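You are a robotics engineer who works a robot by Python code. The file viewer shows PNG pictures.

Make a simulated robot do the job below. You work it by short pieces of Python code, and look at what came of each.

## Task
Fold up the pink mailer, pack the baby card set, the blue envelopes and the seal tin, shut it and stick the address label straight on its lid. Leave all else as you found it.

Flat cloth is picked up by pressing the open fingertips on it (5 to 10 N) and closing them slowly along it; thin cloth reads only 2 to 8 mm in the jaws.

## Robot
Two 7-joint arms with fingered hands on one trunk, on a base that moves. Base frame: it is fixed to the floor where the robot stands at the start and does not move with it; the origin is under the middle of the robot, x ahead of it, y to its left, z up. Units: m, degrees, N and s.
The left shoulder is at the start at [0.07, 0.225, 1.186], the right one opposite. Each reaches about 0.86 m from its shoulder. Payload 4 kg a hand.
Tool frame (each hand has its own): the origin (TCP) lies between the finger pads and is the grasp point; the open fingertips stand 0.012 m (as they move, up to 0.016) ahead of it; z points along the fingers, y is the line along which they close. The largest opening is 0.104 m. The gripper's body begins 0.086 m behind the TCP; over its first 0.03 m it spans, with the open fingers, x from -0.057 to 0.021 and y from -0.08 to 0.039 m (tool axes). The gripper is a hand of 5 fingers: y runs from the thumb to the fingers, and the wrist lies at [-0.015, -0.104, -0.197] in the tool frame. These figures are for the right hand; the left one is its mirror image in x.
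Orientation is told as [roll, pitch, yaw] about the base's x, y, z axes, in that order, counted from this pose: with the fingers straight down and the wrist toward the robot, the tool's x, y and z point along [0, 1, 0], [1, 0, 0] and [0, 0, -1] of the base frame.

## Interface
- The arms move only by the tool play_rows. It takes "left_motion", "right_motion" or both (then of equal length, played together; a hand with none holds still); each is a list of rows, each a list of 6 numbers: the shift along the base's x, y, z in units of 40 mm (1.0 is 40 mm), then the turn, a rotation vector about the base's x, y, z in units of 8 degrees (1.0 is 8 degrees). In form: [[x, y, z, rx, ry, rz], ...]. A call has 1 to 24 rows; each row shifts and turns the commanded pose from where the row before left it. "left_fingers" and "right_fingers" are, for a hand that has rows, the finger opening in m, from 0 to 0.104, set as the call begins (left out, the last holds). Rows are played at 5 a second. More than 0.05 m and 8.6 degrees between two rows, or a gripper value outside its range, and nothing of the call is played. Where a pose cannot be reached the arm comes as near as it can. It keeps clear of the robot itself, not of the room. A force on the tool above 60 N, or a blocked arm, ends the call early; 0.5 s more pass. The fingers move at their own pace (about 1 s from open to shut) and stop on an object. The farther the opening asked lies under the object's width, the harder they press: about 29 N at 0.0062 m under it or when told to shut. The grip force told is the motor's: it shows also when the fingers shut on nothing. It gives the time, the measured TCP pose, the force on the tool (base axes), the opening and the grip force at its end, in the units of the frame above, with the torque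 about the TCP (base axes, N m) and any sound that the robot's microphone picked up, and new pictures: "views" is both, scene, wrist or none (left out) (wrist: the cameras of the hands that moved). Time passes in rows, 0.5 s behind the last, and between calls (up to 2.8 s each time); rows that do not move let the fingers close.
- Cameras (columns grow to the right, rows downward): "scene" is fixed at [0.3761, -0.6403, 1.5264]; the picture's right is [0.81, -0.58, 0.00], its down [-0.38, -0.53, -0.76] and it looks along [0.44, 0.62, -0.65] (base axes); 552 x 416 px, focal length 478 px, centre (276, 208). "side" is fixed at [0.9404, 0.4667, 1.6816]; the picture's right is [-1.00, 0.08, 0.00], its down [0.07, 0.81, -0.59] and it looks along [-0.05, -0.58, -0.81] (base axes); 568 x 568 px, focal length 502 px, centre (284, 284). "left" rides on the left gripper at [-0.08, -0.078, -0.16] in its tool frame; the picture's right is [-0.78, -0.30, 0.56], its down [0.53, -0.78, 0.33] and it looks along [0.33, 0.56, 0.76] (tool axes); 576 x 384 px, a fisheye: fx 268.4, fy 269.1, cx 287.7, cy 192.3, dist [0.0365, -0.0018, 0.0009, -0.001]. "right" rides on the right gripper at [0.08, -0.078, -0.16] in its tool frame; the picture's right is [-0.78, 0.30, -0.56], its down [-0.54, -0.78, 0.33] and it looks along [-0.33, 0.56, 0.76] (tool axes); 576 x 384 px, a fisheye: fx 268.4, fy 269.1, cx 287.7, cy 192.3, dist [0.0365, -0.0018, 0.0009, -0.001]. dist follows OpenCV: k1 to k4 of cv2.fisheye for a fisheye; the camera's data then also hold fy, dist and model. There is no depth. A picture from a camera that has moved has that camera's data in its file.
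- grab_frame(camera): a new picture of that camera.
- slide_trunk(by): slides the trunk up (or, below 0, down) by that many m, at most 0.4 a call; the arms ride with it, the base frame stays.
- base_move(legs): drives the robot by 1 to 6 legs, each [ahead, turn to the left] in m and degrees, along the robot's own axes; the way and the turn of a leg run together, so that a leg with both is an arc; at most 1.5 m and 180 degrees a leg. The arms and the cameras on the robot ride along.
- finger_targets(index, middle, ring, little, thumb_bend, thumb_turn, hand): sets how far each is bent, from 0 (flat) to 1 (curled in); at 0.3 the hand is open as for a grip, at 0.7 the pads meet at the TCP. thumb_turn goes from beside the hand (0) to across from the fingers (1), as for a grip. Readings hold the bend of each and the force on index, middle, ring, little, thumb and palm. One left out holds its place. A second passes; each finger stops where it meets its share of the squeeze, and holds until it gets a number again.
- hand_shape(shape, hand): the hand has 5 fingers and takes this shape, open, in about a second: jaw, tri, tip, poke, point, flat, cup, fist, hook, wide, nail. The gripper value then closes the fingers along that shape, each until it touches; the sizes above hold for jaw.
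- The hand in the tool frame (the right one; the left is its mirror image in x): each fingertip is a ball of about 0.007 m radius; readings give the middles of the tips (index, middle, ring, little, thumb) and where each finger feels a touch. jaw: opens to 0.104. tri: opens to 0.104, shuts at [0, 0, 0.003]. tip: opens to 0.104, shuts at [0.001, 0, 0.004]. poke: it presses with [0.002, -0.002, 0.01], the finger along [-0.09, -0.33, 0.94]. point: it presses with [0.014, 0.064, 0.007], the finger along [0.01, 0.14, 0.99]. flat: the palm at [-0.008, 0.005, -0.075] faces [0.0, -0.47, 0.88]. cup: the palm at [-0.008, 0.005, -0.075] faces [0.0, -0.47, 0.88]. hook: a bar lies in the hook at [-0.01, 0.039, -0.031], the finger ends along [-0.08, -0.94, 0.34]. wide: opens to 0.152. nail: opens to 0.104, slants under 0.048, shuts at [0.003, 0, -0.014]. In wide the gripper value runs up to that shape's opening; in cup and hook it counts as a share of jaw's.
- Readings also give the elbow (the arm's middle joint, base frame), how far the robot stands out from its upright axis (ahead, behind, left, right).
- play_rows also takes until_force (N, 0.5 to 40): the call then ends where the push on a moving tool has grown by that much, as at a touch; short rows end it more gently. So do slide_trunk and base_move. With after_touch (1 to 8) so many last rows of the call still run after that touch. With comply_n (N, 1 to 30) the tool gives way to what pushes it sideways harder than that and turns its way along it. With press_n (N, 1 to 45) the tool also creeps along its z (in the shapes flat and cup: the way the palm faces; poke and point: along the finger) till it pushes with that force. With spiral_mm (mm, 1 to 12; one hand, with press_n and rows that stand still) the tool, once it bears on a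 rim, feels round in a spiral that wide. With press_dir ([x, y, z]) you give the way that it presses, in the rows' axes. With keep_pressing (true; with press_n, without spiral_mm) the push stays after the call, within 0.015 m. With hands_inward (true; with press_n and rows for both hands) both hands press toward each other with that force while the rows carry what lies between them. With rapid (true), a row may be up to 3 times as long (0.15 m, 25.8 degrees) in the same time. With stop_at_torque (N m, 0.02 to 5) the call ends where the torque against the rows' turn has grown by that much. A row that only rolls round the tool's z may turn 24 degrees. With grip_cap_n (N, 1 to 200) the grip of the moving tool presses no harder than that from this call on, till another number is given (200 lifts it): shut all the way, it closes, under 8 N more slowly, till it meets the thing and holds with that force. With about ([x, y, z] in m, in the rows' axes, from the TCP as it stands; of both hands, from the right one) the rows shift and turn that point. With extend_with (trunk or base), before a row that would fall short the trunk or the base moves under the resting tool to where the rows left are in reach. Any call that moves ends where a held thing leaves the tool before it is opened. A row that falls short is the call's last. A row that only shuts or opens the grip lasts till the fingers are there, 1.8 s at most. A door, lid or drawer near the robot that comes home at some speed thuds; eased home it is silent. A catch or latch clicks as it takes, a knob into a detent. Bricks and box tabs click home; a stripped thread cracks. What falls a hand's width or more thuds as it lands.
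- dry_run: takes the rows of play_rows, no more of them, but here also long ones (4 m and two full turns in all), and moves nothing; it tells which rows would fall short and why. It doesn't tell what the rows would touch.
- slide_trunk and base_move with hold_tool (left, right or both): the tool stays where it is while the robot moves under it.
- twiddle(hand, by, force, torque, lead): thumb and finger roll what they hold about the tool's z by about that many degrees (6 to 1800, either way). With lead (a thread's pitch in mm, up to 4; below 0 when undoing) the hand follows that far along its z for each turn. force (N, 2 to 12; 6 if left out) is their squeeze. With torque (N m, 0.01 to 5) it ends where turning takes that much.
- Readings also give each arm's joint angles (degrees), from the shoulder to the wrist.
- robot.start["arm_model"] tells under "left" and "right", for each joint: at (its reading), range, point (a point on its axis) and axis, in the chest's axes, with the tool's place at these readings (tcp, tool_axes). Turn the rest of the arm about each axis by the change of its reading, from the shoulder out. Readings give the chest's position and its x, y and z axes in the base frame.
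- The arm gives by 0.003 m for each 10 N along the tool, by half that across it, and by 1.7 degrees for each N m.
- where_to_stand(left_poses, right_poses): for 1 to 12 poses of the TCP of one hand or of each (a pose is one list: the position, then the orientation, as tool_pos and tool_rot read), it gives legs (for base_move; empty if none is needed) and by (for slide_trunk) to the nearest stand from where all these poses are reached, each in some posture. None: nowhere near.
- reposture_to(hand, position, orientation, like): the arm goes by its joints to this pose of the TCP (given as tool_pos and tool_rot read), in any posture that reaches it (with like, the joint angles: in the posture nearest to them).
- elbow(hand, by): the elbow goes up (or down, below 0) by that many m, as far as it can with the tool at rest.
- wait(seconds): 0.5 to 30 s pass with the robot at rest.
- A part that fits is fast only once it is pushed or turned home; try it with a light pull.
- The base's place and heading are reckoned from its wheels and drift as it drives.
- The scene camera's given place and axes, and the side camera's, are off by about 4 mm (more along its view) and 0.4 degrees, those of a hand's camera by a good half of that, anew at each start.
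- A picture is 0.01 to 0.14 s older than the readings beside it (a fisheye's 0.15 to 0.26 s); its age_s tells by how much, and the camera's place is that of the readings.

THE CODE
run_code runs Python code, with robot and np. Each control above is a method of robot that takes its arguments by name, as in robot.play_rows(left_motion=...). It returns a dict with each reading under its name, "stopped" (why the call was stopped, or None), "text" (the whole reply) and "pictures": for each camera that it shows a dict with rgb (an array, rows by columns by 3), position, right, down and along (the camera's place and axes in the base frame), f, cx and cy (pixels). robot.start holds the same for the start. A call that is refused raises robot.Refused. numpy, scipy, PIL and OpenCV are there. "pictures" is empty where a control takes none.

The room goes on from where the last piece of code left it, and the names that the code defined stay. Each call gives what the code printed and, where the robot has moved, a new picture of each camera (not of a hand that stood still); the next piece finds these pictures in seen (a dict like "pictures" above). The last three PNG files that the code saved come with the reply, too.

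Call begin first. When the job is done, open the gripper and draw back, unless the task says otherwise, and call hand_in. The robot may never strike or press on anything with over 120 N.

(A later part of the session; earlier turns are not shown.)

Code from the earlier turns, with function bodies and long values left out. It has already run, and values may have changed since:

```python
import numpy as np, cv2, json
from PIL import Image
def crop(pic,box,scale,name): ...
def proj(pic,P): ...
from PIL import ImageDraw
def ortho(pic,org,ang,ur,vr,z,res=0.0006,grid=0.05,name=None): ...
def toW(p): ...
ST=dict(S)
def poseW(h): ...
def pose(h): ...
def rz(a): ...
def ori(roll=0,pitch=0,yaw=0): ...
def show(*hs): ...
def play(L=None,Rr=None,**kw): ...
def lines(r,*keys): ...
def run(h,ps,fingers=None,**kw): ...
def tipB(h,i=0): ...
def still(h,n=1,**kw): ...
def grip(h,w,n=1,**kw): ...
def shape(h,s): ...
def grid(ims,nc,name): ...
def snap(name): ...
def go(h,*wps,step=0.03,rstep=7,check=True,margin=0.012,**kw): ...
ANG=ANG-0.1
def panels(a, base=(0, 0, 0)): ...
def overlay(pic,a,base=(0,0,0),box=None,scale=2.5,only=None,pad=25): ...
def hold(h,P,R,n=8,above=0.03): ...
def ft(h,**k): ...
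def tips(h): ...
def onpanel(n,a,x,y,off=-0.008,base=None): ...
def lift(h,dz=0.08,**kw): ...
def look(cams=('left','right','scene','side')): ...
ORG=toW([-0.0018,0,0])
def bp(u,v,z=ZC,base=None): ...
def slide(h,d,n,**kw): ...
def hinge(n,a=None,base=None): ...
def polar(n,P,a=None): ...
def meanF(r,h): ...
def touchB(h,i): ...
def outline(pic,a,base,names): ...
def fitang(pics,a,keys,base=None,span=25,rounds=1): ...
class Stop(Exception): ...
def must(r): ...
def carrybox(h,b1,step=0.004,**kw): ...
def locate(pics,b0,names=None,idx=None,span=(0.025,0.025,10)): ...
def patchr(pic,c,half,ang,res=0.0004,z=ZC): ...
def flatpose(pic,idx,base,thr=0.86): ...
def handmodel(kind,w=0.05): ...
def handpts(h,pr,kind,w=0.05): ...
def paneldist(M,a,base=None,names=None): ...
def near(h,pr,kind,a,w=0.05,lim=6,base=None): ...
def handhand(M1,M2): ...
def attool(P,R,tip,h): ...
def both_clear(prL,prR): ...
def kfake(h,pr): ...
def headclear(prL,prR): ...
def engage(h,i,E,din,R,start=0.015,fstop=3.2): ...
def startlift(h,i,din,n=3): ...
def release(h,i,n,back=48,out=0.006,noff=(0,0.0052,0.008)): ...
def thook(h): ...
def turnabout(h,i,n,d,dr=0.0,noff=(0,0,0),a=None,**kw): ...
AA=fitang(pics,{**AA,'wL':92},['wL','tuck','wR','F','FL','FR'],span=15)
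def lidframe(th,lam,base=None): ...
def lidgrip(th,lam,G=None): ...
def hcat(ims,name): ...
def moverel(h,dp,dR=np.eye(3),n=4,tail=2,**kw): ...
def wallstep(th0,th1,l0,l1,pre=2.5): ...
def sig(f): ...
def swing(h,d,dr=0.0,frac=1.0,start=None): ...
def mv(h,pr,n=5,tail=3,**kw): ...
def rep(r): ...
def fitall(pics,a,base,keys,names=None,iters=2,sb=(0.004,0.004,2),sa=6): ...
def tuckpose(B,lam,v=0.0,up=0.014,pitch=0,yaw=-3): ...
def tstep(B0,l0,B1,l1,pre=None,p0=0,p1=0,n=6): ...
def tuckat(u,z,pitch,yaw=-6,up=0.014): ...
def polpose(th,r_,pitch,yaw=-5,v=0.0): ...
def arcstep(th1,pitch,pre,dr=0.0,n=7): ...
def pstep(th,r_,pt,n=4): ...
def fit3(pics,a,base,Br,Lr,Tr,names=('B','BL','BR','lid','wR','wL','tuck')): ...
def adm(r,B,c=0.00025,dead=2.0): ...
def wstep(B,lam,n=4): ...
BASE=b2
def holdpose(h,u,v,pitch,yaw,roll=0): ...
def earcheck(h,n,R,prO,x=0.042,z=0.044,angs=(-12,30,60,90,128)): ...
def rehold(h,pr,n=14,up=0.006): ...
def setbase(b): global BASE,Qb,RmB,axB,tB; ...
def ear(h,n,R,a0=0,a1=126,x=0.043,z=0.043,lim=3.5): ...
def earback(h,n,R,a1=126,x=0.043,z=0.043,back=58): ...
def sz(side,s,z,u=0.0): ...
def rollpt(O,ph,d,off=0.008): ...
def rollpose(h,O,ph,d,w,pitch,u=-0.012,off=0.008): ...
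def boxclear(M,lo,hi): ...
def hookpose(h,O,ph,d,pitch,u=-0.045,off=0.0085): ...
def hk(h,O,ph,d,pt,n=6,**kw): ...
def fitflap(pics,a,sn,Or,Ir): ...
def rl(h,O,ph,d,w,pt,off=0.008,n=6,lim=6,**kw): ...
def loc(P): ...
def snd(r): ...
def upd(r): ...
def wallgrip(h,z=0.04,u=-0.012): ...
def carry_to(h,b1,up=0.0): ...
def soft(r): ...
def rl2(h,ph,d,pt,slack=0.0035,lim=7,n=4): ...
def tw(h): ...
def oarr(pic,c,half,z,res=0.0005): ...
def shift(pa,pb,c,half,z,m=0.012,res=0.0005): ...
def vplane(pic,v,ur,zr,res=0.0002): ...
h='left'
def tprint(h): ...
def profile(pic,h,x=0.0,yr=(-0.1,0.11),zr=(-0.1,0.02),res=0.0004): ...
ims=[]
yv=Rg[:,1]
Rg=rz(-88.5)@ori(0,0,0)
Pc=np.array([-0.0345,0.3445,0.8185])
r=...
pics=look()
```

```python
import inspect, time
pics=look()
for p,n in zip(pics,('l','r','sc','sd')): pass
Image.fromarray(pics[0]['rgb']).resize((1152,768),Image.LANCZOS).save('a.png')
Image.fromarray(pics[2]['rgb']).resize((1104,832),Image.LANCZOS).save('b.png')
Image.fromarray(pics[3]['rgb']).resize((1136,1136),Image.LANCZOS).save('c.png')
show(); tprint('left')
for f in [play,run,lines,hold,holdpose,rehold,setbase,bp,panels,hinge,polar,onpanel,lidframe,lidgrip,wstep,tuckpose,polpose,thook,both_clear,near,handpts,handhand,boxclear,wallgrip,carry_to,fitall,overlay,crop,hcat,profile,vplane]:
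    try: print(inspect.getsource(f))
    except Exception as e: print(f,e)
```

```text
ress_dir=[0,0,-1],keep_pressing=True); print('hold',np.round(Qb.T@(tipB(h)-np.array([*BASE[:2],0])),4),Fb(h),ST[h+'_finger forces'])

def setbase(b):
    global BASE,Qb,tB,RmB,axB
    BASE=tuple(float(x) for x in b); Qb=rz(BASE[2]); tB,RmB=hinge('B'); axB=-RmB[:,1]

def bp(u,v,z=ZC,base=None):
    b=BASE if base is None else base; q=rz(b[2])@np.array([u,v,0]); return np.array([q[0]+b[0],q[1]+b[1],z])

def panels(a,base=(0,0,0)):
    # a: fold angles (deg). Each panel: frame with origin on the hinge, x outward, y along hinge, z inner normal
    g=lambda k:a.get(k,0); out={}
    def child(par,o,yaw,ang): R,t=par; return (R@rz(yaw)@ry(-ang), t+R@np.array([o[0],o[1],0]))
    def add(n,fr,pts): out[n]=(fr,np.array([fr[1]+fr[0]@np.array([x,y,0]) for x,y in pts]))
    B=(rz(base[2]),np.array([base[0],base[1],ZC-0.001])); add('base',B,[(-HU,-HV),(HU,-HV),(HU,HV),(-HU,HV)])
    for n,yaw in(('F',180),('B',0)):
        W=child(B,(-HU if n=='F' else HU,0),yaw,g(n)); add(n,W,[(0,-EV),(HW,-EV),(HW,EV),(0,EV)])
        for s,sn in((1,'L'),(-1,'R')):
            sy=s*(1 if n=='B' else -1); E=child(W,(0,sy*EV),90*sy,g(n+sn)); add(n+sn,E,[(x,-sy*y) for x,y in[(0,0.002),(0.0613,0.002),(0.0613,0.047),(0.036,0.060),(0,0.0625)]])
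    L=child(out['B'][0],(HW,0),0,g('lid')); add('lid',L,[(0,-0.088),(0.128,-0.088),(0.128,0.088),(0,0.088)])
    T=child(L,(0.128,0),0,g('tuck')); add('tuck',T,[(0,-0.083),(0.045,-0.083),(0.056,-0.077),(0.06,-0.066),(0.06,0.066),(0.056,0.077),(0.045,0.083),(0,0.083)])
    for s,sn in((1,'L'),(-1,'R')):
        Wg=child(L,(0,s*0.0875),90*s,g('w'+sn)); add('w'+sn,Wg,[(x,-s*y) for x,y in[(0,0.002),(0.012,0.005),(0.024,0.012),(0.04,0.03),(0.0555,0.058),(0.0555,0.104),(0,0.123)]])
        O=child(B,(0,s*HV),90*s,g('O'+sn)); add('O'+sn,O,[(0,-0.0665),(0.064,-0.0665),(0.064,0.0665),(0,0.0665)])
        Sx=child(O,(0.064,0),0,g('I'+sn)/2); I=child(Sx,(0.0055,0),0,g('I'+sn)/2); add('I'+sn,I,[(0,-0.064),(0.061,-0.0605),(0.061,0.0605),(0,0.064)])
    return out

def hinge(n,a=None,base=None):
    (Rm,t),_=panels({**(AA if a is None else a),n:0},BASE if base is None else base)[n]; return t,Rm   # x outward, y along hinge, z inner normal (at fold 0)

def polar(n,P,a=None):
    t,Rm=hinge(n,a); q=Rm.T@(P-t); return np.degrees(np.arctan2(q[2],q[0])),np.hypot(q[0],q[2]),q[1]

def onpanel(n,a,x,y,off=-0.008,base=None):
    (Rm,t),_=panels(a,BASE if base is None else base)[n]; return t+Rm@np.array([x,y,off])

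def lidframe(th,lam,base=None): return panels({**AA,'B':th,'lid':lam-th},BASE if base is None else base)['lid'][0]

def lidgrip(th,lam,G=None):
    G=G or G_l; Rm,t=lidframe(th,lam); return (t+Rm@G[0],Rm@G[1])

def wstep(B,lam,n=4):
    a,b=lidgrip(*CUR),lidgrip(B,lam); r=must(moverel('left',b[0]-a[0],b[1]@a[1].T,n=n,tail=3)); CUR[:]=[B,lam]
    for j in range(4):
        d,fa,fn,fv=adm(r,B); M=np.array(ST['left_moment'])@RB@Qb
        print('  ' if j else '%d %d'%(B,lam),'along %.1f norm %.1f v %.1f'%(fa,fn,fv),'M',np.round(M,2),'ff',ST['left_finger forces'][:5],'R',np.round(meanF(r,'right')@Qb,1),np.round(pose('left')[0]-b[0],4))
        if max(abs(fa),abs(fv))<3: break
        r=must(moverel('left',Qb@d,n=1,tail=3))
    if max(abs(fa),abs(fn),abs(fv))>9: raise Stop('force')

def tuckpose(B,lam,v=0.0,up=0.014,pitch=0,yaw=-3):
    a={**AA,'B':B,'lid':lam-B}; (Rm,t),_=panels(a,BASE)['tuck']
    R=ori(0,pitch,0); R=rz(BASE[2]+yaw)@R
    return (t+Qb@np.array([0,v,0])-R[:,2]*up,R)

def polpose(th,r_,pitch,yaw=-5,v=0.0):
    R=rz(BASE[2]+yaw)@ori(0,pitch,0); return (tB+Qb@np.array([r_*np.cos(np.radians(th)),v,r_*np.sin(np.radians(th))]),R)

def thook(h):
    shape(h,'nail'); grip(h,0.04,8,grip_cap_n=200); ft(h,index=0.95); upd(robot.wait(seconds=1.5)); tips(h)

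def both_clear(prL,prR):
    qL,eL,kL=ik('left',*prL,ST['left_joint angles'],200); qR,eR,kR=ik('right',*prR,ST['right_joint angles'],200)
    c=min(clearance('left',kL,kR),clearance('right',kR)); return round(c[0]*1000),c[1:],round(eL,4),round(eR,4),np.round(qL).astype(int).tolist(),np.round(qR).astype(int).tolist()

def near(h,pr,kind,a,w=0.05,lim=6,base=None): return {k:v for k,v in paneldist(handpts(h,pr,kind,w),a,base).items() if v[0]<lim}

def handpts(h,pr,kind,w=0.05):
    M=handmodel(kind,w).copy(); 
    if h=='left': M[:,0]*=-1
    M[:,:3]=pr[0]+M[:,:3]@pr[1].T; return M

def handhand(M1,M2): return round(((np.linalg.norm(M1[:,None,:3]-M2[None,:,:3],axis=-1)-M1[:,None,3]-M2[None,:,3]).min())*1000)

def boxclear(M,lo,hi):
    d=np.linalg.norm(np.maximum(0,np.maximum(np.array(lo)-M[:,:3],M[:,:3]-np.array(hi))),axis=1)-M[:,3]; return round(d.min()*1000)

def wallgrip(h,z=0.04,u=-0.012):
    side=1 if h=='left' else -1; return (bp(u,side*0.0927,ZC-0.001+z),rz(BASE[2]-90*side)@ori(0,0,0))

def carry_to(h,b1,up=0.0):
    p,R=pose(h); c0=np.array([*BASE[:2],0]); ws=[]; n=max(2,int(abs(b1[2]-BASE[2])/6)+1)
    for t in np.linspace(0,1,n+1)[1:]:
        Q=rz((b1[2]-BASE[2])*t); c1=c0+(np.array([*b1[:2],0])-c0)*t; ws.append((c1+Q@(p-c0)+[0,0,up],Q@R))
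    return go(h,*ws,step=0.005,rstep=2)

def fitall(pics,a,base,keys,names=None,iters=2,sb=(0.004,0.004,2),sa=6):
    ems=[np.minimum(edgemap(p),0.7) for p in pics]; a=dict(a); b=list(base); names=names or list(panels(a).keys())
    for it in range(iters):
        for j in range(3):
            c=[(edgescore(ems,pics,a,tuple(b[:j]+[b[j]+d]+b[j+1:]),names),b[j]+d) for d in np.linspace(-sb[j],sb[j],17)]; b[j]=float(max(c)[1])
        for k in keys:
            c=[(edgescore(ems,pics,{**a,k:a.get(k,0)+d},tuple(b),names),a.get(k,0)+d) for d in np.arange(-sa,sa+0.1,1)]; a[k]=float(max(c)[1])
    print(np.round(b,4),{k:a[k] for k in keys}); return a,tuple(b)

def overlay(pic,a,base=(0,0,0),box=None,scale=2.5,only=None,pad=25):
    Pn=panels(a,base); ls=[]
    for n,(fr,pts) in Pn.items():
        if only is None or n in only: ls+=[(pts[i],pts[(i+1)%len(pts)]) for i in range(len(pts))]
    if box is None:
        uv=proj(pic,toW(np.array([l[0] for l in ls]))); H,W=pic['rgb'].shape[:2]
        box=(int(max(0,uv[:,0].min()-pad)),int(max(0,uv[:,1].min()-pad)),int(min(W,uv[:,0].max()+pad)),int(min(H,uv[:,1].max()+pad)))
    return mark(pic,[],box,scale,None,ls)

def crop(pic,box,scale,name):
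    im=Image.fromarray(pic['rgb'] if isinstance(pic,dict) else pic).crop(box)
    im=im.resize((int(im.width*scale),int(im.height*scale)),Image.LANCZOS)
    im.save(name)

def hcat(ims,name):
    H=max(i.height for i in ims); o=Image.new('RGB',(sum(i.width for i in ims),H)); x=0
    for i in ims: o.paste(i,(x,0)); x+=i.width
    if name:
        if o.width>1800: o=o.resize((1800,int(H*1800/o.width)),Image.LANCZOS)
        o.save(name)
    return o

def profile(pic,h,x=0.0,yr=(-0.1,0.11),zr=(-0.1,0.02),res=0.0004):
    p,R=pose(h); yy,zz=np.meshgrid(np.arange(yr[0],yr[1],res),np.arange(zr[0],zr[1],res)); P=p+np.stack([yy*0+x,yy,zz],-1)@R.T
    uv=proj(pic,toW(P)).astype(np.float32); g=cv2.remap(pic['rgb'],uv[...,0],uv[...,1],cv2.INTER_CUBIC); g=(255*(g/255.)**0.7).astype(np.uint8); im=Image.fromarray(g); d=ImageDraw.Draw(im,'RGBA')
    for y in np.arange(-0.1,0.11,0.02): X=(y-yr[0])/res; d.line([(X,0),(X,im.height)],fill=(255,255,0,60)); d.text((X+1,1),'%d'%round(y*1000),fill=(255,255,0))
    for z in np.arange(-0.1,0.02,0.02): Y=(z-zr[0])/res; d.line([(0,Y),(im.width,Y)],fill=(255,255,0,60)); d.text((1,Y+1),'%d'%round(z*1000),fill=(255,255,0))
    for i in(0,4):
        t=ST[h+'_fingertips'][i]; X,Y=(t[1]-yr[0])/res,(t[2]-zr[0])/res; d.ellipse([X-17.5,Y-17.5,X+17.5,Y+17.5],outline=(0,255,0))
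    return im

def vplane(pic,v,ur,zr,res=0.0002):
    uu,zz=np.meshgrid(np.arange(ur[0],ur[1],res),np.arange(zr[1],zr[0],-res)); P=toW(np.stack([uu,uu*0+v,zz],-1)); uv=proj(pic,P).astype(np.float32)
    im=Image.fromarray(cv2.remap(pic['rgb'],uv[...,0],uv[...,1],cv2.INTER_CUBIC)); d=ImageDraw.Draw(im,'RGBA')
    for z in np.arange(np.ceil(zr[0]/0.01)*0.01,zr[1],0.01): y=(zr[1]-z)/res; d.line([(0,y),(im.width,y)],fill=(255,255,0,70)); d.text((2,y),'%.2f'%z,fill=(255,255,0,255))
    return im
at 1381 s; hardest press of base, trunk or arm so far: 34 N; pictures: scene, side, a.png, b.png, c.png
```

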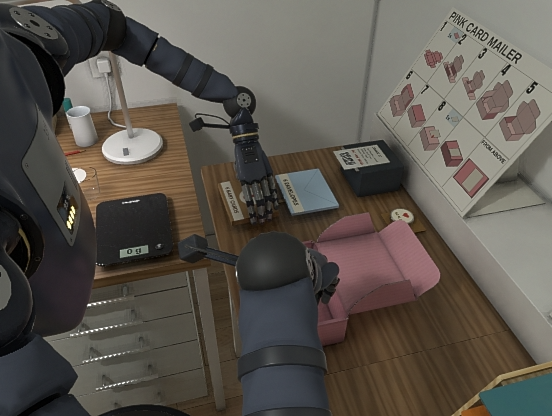

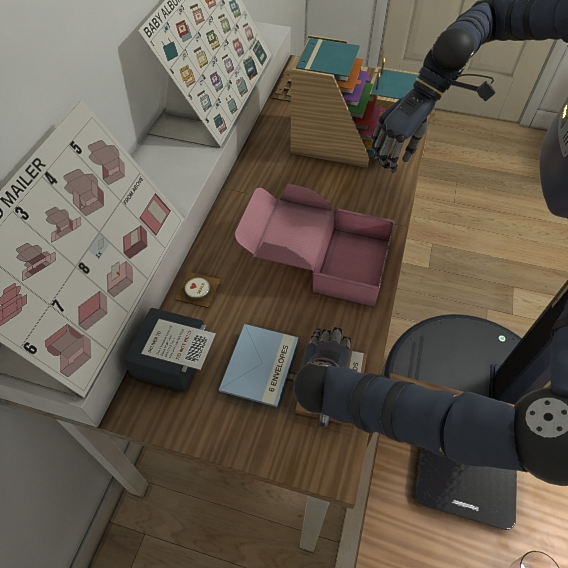

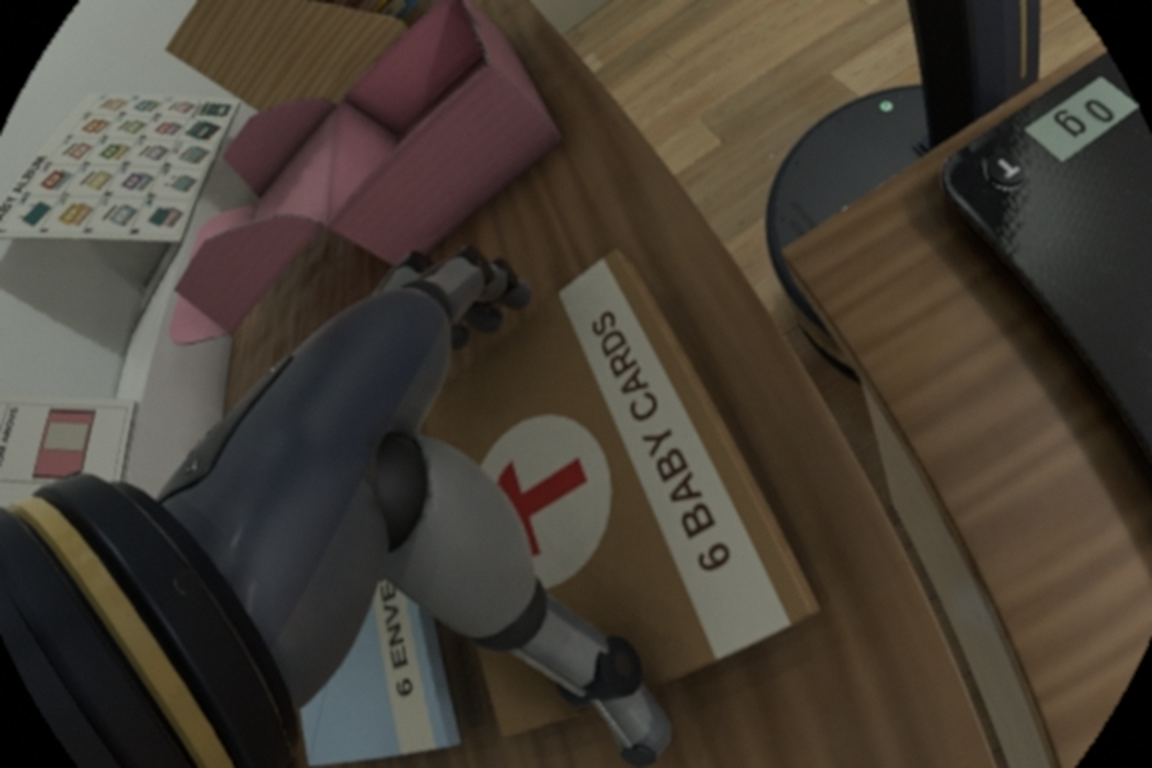

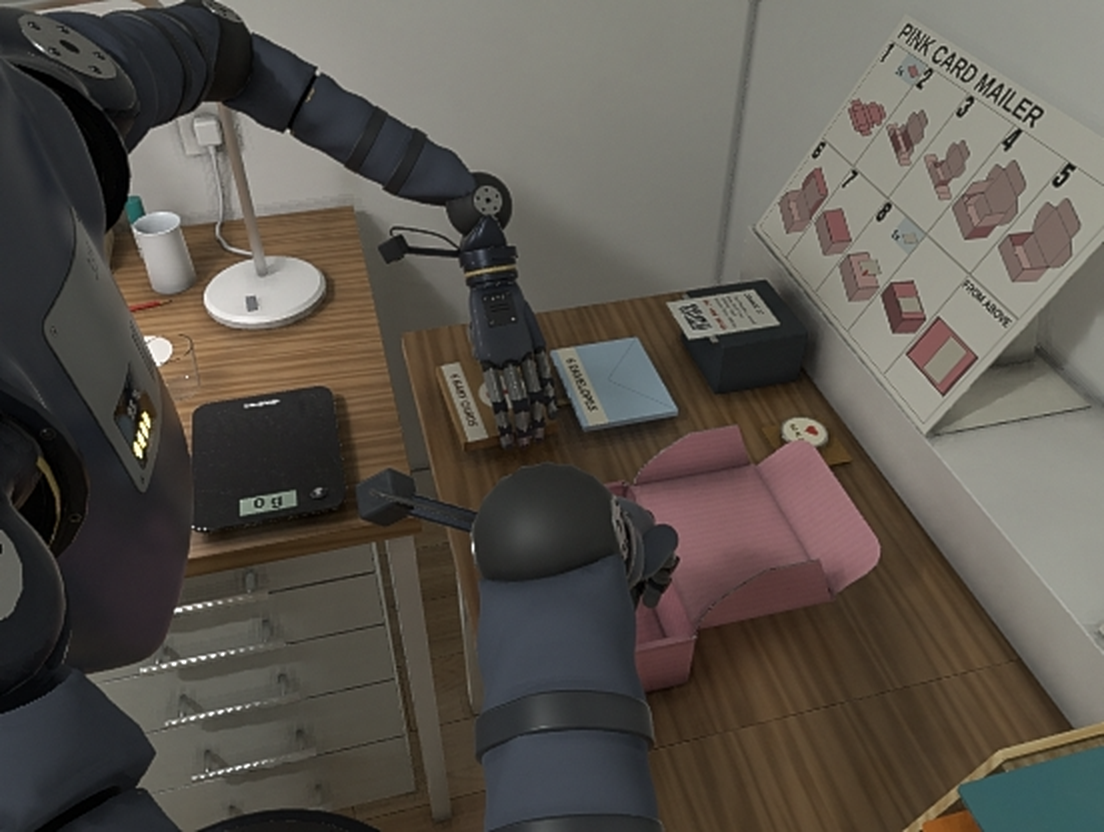

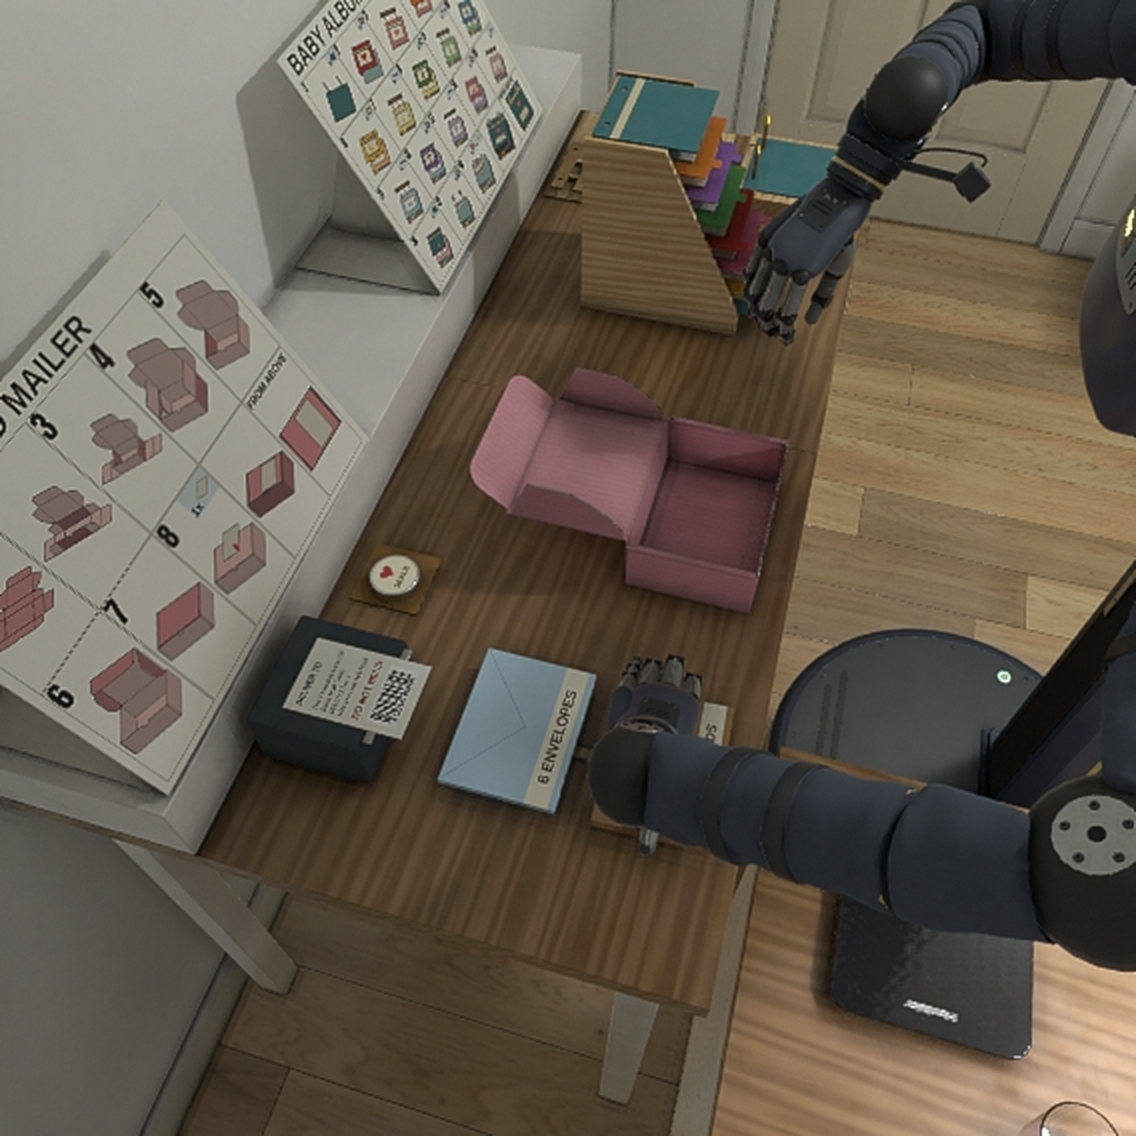

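```python
show(); tprint('left'); print(ST['left_fingertips'],ST['left_bend'])
print(AA,BASE)
print(list(ST.keys()))
```

```text
left p [-0.0325  0.3195  0.8184] rpy [  0.2   0.2 -88.6] F [-0.  -0.2  0.5] w 0.1517 ff [0.0, 0.0, 0.0, 0.0, 0.6, 0.1] q [ 49  72 -84  88 123 -53 -98]
right p [-0.0612 -0.1194  0.9889] rpy [ 0.1 -0.3 54.9] F [-0.1 -0.2  0. ] w 0.026 ff [0.0, 0.0, 0.0, 0.1, 0.0, 0.0] q [ 47  48 -62 138  51 -71  25]
ff [0.0, 0.0, 0.0, 0.0, 0.6, 0.1] w 0.1517 tips [[-0.0364, 0.2368, 0.8323], [-0.0196, 0.2368, 0.8308], [-0.0036, 0.2365, 0.8353], [-0.0347, 0.4032, 0.8337]]
touch [None, None, None, [-0.0347, 0.3925, 0.8323]]
[[-0.0058, 0.0825, -0.0142], [0.011, 0.0829, -0.0127], [0.027, 0.0836, -0.0171], [0.0455, 0.0773, -0.0384], [-0.0001, -0.0838, -0.015]] [0.14, 0.16, 0.13, 0.0, 0.0, 1.0]
{'F': 89.0, 'wR': 95, 'FR': 90, 'FL': 90, 'tuck': 34, 'wL': 86, 'B': 84.0, 'lid': -82.0, 'BL': 90, 'BR': 90, 'OL': 90, 'IL': 180, 'OR': 90, 'IR': 180} (-0.015, 0.019375, 0.0)
['stopped', 'text', 'clock', 'left_tool_pos', 'left_tool_rot', 'left_wrist_force', 'left_moment', 'left_gripper_width', 'left_grip_force', 'left_shape', 'left_bend', 'left_finger forces', 'left_fingertips', 'left_joint angles', 'left_elbow', 'right_tool_pos', 'right_tool_rot', 'right_wrist_force', 'right_moment', 'right_gripper_width', 'right_grip_force', 'right_shape', 'right_bend', 'right_finger forces', 'right_fingertips', 'right_joint angles', 'right_elbow', 'trunk travel left (down, up)', 'robot x, y, heading', 'stands out', 'chest position', 'chest axes', 'pictures', 'arm_model', "right joints allow a turn about the tool's z of", 'the left upper arm leant on something, up to 38 N', 'hardest press of base, trunk or arm so far', 'left_mean force', 'right_mean force', 'the left upper arm leant on something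, up to 23 N', 'left hand out of reach, approached as far as the arm can', "left joints allow a turn about the tool's z of", 'right_touch', 'stopped in row 21 (right hand)', 'stopped in row 8 (right hand)', 'stopped in row 11 (left hand)', 'left_touch', 'taken', 'left_still pressing with', 'stopped in row 3 (right hand)', 'right_still pressing with', 'stopped in row 5 (left hand)', 'heard', 'stopped in row 1 (right hand)', 'stopped in row 4 (left hand)', 'stopped in row 12 (left hand)', 'stopped in row 2 (left hand)']
at 1381 s; hardest press of base, trunk or arm so far: 34 N; pictures: none, as the robot has not moved
```

```python
lift('left',0.03)
grip('left',0.126,6); tips('left'); p1=snap('left'); i1=profile(p1,'left')
ft('left',index=0.12,middle=0.13,ring=0.12); tips('left'); upd(robot.wait(seconds=0.5)); p2=snap('left'); i2=profile(p2,'left')
hcat([i1,i2],'a.png'); show('left')
```

```text
left [0.24, 0.24, 0.22, 0.16, 0.0, 1.0] [[-6, 69, -4], [11, 70, -3], [27, 72, -6], [42, 66, -27], [0, -70, -4]]
left [0.11, 0.19, 0.12, 0.16, 0.04, 1.0] [[-8, 83, -11], [11, 78, -2], [30, 85, -11], [42, 66, -27], [0, -71, -5]]
left p [-0.0335  0.3194  0.8482] rpy [  0.2   0.1 -88.5] F [ 0.1 -0.4 -0.7] w 0.1396 ff [0.0, 0.0, 0.1, 0.0, 0.0, 0.0] q [ 51  75 -82  92 122 -55 -94]
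at 1386 s; hardest press of base, trunk or arm so far: 34 N; pictures: scene, left, side, a.png
```

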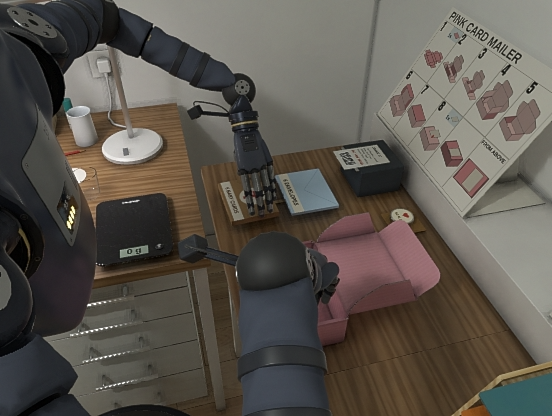

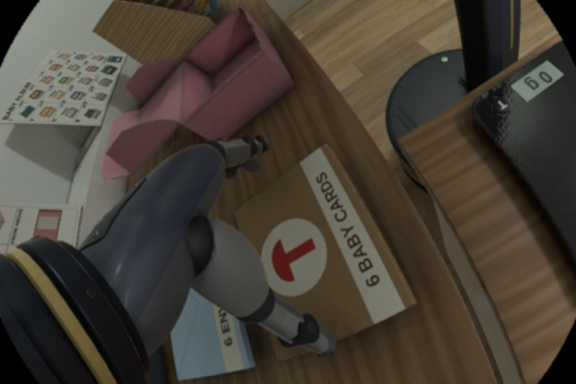

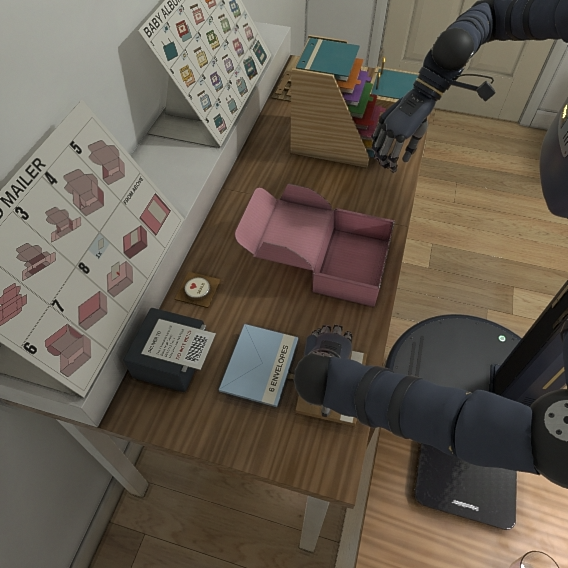

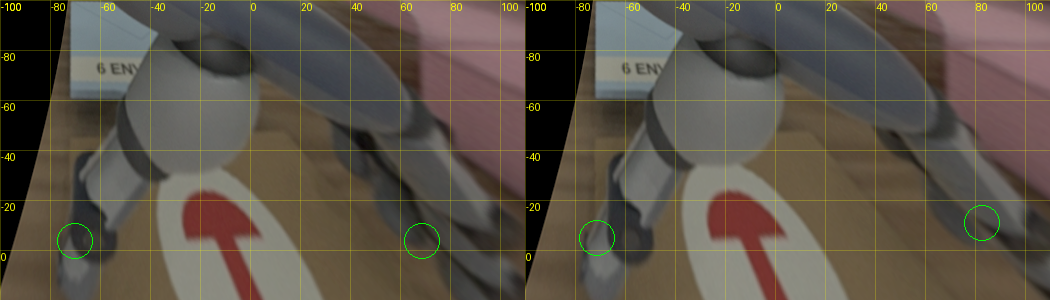

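```python
pl=look(('left',))[0]
P=np.array([tipB('left',i) for i in range(5)])
print(proj(pl,toW(P)), pl['position'], poseW('left')[0])
print(proj(seen['left'],toW(P)), seen['left']['position'])
im=Image.fromarray(pl['rgb']).resize((1152,768),Image.LANCZOS); d=ImageDraw.Draw(im)
for x,y in proj(pl,toW(P))*2: d.ellipse([x-12,y-12,x+12,y+12],outline=(0,255,0))
im.save('a.png'); tips('left')
```

```text
[[259.97342639 150.66483099]
 [244.49331425 162.45942035]
 [225.06132536 173.94468285]
 [204.90985618 191.77162622]
 [317.2229153  347.3027061 ]] [0.76413409 0.17090191 1.00059897] [0.817  0.073  0.8482]
[[264.66558428 152.01605069]
 [249.37394595 163.44487939]
 [230.50531017 174.60475816]
 [211.35027135 191.87360806]
 [322.16936268 339.98984226]] [0.7664 0.1743 1.0085]
left [0.12, 0.13, 0.12, 0.16, 0.06, 1.0] [[-9, 82, -9], [11, 87, -5], [30, 84, -12], [42, 66, -27], [0, -71, -5]]
at 1386 s; hardest press of base, trunk or arm so far: 34 N; pictures: scene, side, a.png
```

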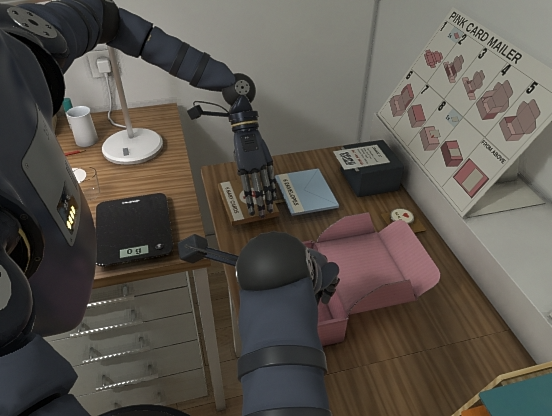

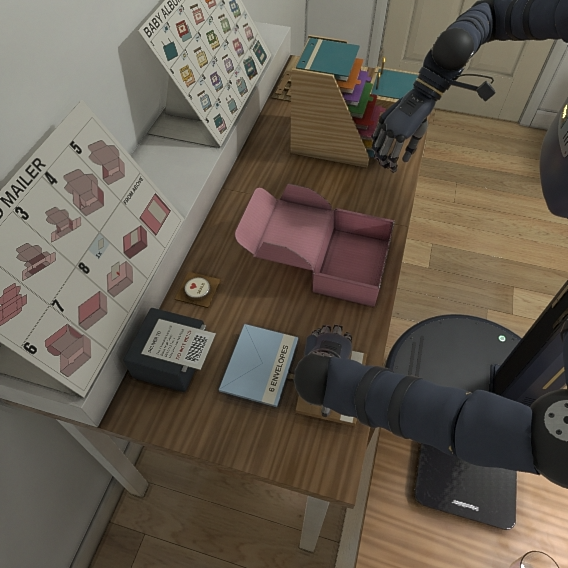

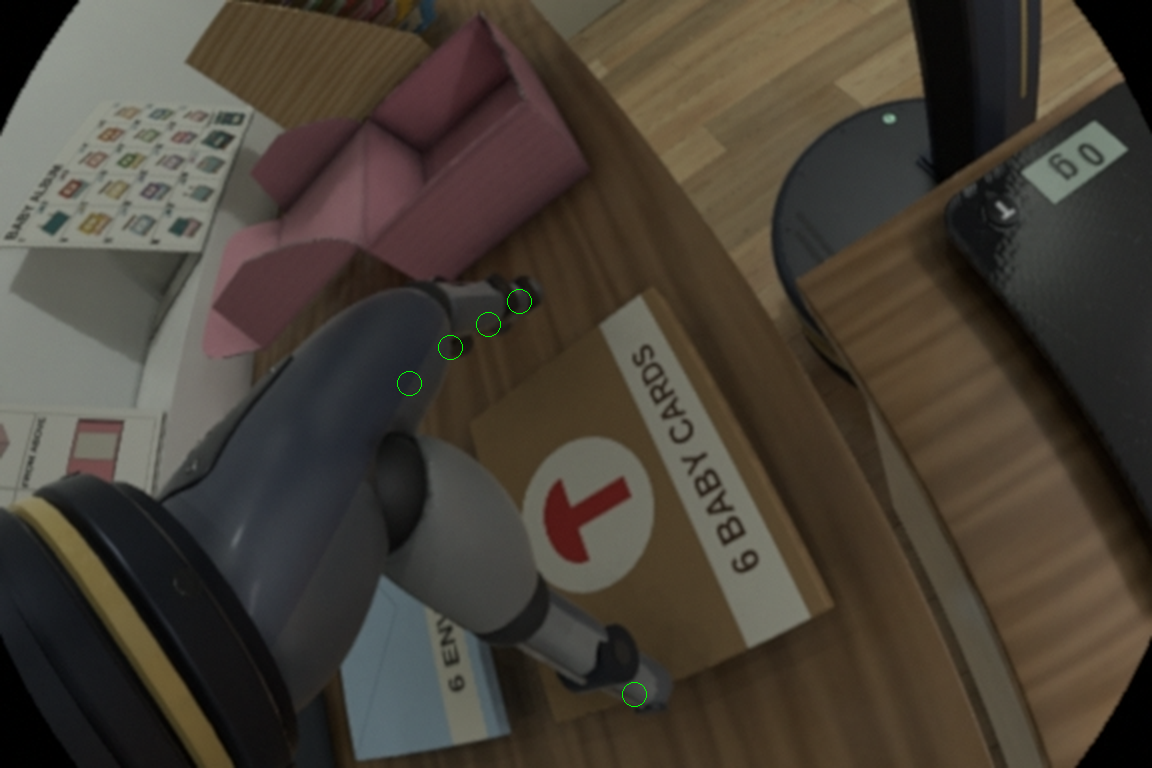

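```python
shape('left','wide'); grip('left',0.152,6,grip_cap_n=14); tips('left')
Rl=ori(0,0,-88)
go('left',([-0.0335,0.3262,0.845],Rl),step=0.005)
r=go('left',([-0.0335,0.3262,0.8145],Rl),step=0.004,until_force=1.5); show('left'); tprint('left')
```

```text
left [0.14, 0.16, 0.13, 0.02, 0.0, 1.0] [[-6, 83, -14], [11, 83, -13], [28, 84, -17], [45, 75, -35], [0, -82, -15]]
left p [-0.0324  0.3285  0.8156] rpy [ -0.2   0.1 -88.2] F [-0.9  0.1  0.6] w 0.1508 ff [0.4, 0.0, 0.0, 0.1, 0.0, 0.0] q [ 50  72 -85  86 124 -54 -99]
ff [0.4, 0.0, 0.0, 0.1, 0.0, 0.0] w 0.1508 tips [[-0.0358, 0.2449, 0.8297], [-0.0192, 0.2461, 0.828], [-0.0014, 0.2456, 0.8323], [-0.0347, 0.4108, 0.8308]]
touch [[-0.0357, 0.2524, 0.8316], None, None, None]
at 1391 s; hardest press of base, trunk or arm so far: 34 N; pictures: scene, left, side
```

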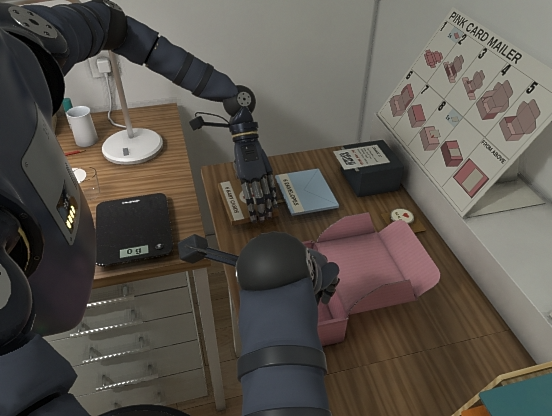

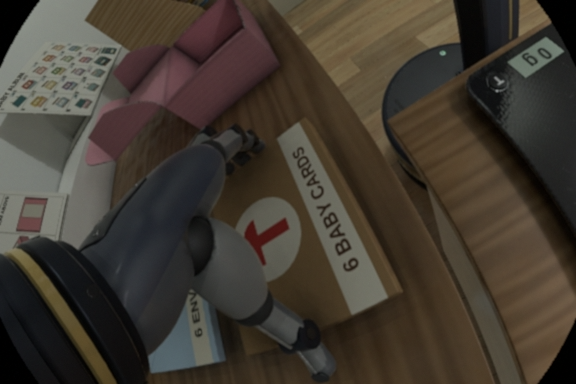

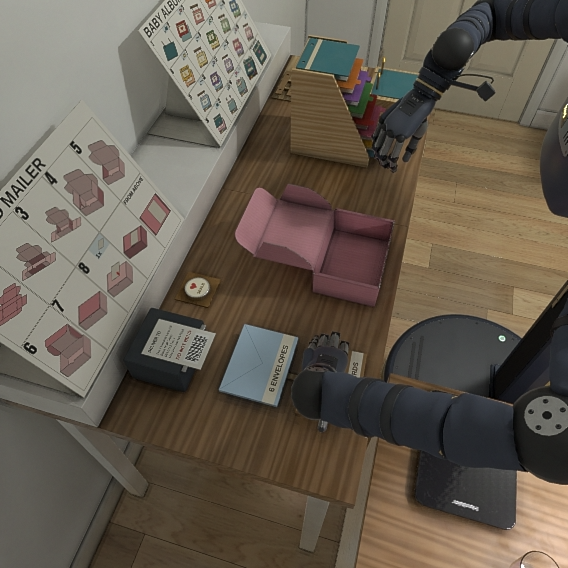

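```python
moverel('left',[0,-0.0005,-0.0018],n=1,tail=2); show('left'); tprint('left')
r=grip('left',0.11,8,grip_cap_n=14); show('left'); tprint('left'); tips('left'); print(ST['left_grip_force'])
r=still('left',5); show('left'); tprint('left'); tips('left'); print(ST['left_grip_force'])
```

```text
left p [-0.0328  0.3274  0.8139] rpy [ -0.1   0.2 -88.2] F [1.1 0.  0.4] w 0.152 ff [0.2, 0.0, 0.1, 0.1, 0.4, 0.0] q [ 50  72 -85  86 124 -53 -99]
ff [0.2, 0.0, 0.1, 0.1, 0.4, 0.0] w 0.152 tips [[-0.0371, 0.2443, 0.8285], [-0.0196, 0.2451, 0.8262], [-0.0019, 0.2445, 0.8305], [-0.0359, 0.4116, 0.8297]]
touch [[-0.0377, 0.2532, 0.8314], None, None, None]
left p [-0.0339  0.3274  0.8172] rpy [ -0.1   0.  -88.2] F [-0.1 -1.3  5.8] w 0.1412 ff [4.7, 2.0, 0.8, 0.0, 6.7, 0.1] q [ 50  72 -85  86 124 -54 -99]
ff [4.7, 2.0, 0.8, 0.0, 6.7, 0.1] w 0.1412 tips [[-0.0376, 0.2482, 0.8283], [-0.0207, 0.25, 0.8249], [-0.004, 0.2502, 0.8287], [-0.0364, 0.4061, 0.8275]]
touch [[-0.0387, 0.254, 0.8335], [-0.0206, 0.2547, 0.8245], [-0.0043, 0.256, 0.8317], [-0.0352, 0.3945, 0.8323]]
left [0.17, 0.19, 0.17, 0.16, 0.0, 1.0] [[-6, 79, -11], [11, 78, -8], [27, 78, -12], [42, 68, -26], [0, -79, -10]]
5.3
left p [-0.034   0.3271  0.8172] rpy [ -0.2   0.  -88.1] F [-0.2 -0.8  4.5] w 0.1416 ff [4.5, 1.7, 0.3, 0.0, 5.6, 0.1] q [ 50  72 -85  86 124 -54 -99]
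ff [4.5, 1.7, 0.3, 0.0, 5.6, 0.1] w 0.1416 tips [[-0.0375, 0.2478, 0.8283], [-0.0206, 0.2497, 0.8249], [-0.0035, 0.2498, 0.8295], [-0.0365, 0.4066, 0.8285]]
touch [[-0.0386, 0.2539, 0.8318], [-0.0207, 0.2556, 0.8248], [-0.0039, 0.2562, 0.8328], [-0.035, 0.395, 0.8326]]
left [0.17, 0.19, 0.17, 0.16, 0.0, 1.0] [[-6, 79, -11], [11, 78, -8], [28, 78, -12], [44, 68, -27], [0, -80, -11]]
5.4
at 1395 s; hardest press of base, trunk or arm so far: 34 N; pictures: scene, left, side
```

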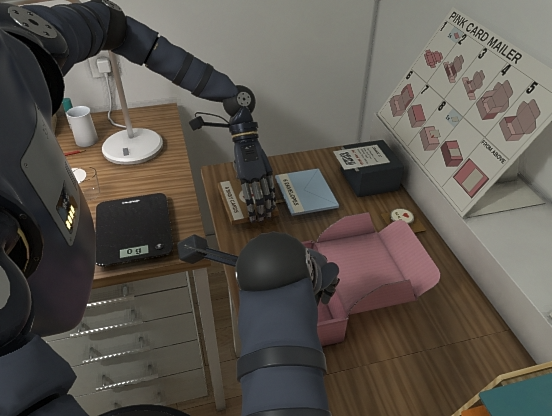

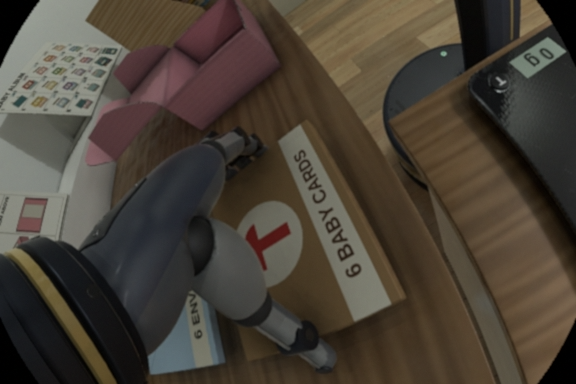

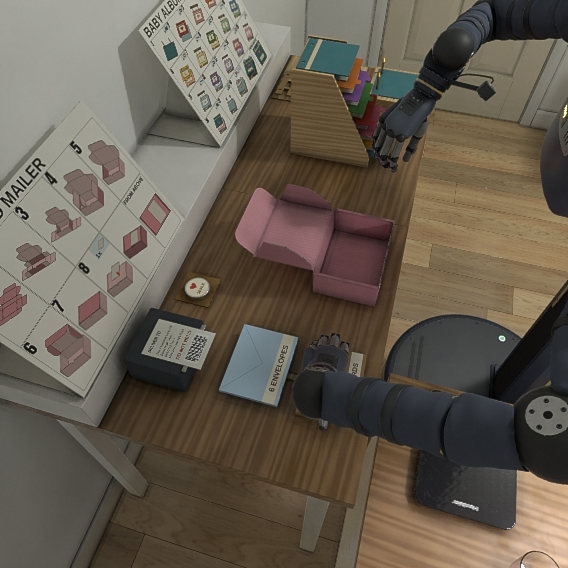

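```python
grip('left',0.152,6); lift('left',0.03)
grip('left',0.124,6); ft('left',index=0.06,middle=0.10,ring=0.06,little=0.0); upd(robot.wait(seconds=1)); tips('left')
pl=look(('left',))[0]
raw=robot.grab_frame(camera='left')['pictures']['left']
i1=profile(raw,'left',x=0.0); i2=profile(raw,'left',x=-0.008); hcat([i1,i2],'a.png'); show('left')
```

```text
left [0.07, 0.14, 0.06, 0.13, 0.09, 1.0] [[-10, 87, -15], [10, 87, -5], [30, 92, -17], [51, 68, -27], [0, -70, -4]]
left p [-0.0316  0.3293  0.8437] rpy [ -0.3   0.  -88.1] F [-0.8  0.6  0.4] w 0.1435 ff [0.0, 0.1, 0.0, 0.1, 0.1, 0.1] q [ 52  75 -83  89 124 -56 -96]
at 1404 s; hardest press of base, trunk or arm so far: 34 N; pictures: scene, left, side, a.png
```

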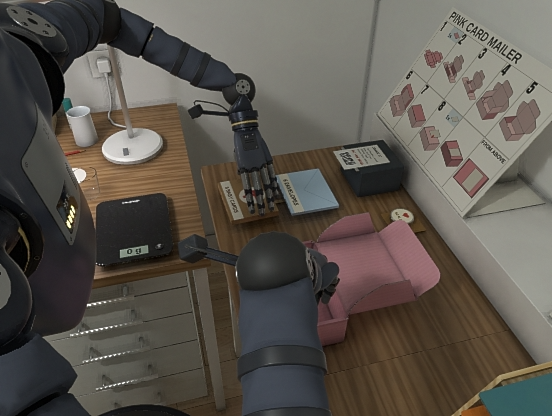

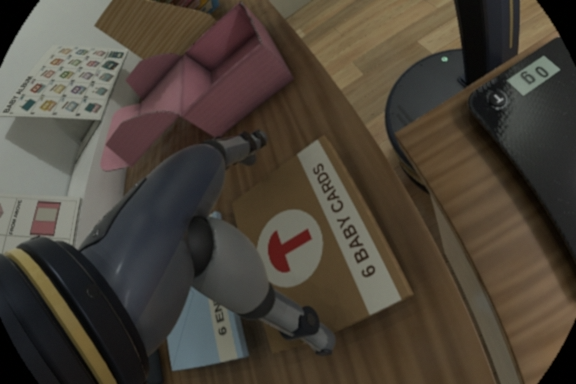

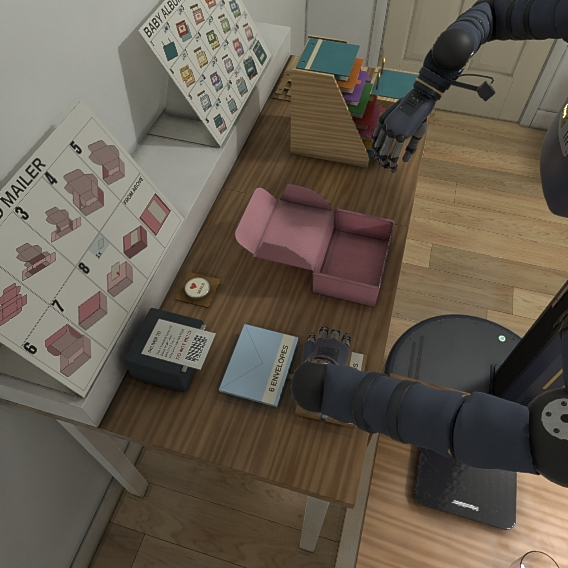

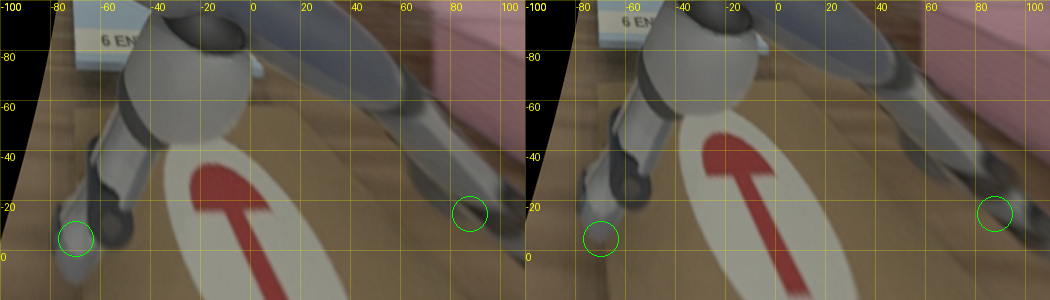

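```python
shape('left','wide'); grip('left',0.122,6,grip_cap_n=20)
go('left',([-0.033,0.325,0.885],None),step=0.015)
go('left',([-0.034,0.320,0.885],ori(0,0,2)),step=0.015,rstep=7)
pics=look(); raw=robot.grab_frame(camera='left')['pictures']['left']
ims=[ortho(p,ORG,ANG,(-0.12,0.19),(0.22,0.42),0.8315,res=0.0005,grid=0.02) for p in (pics[0],raw,pics[2],pics[3])]
hcat(ims,'a.png'); show('left'); tips('left')
```

```text
left p [-0.0348  0.321   0.8855] rpy [-0.1 -0.2  2.3] F [ 0.4 -0.   0.7] w 0.1224 ff [0.0, 0.0, 0.1, 0.0, 0.1, 0.1] q [ 45  88 -84 126  21 -41  75]
left [0.26, 0.25, 0.24, 0.19, 0.0, 0.98] [[-6, 67, -1], [11, 68, -2], [28, 68, -5], [43, 64, -25], [0, -69, -3]]
at 1412 s; hardest press of base, trunk or arm so far: 34 N; pictures: scene, left, side, a.png
```

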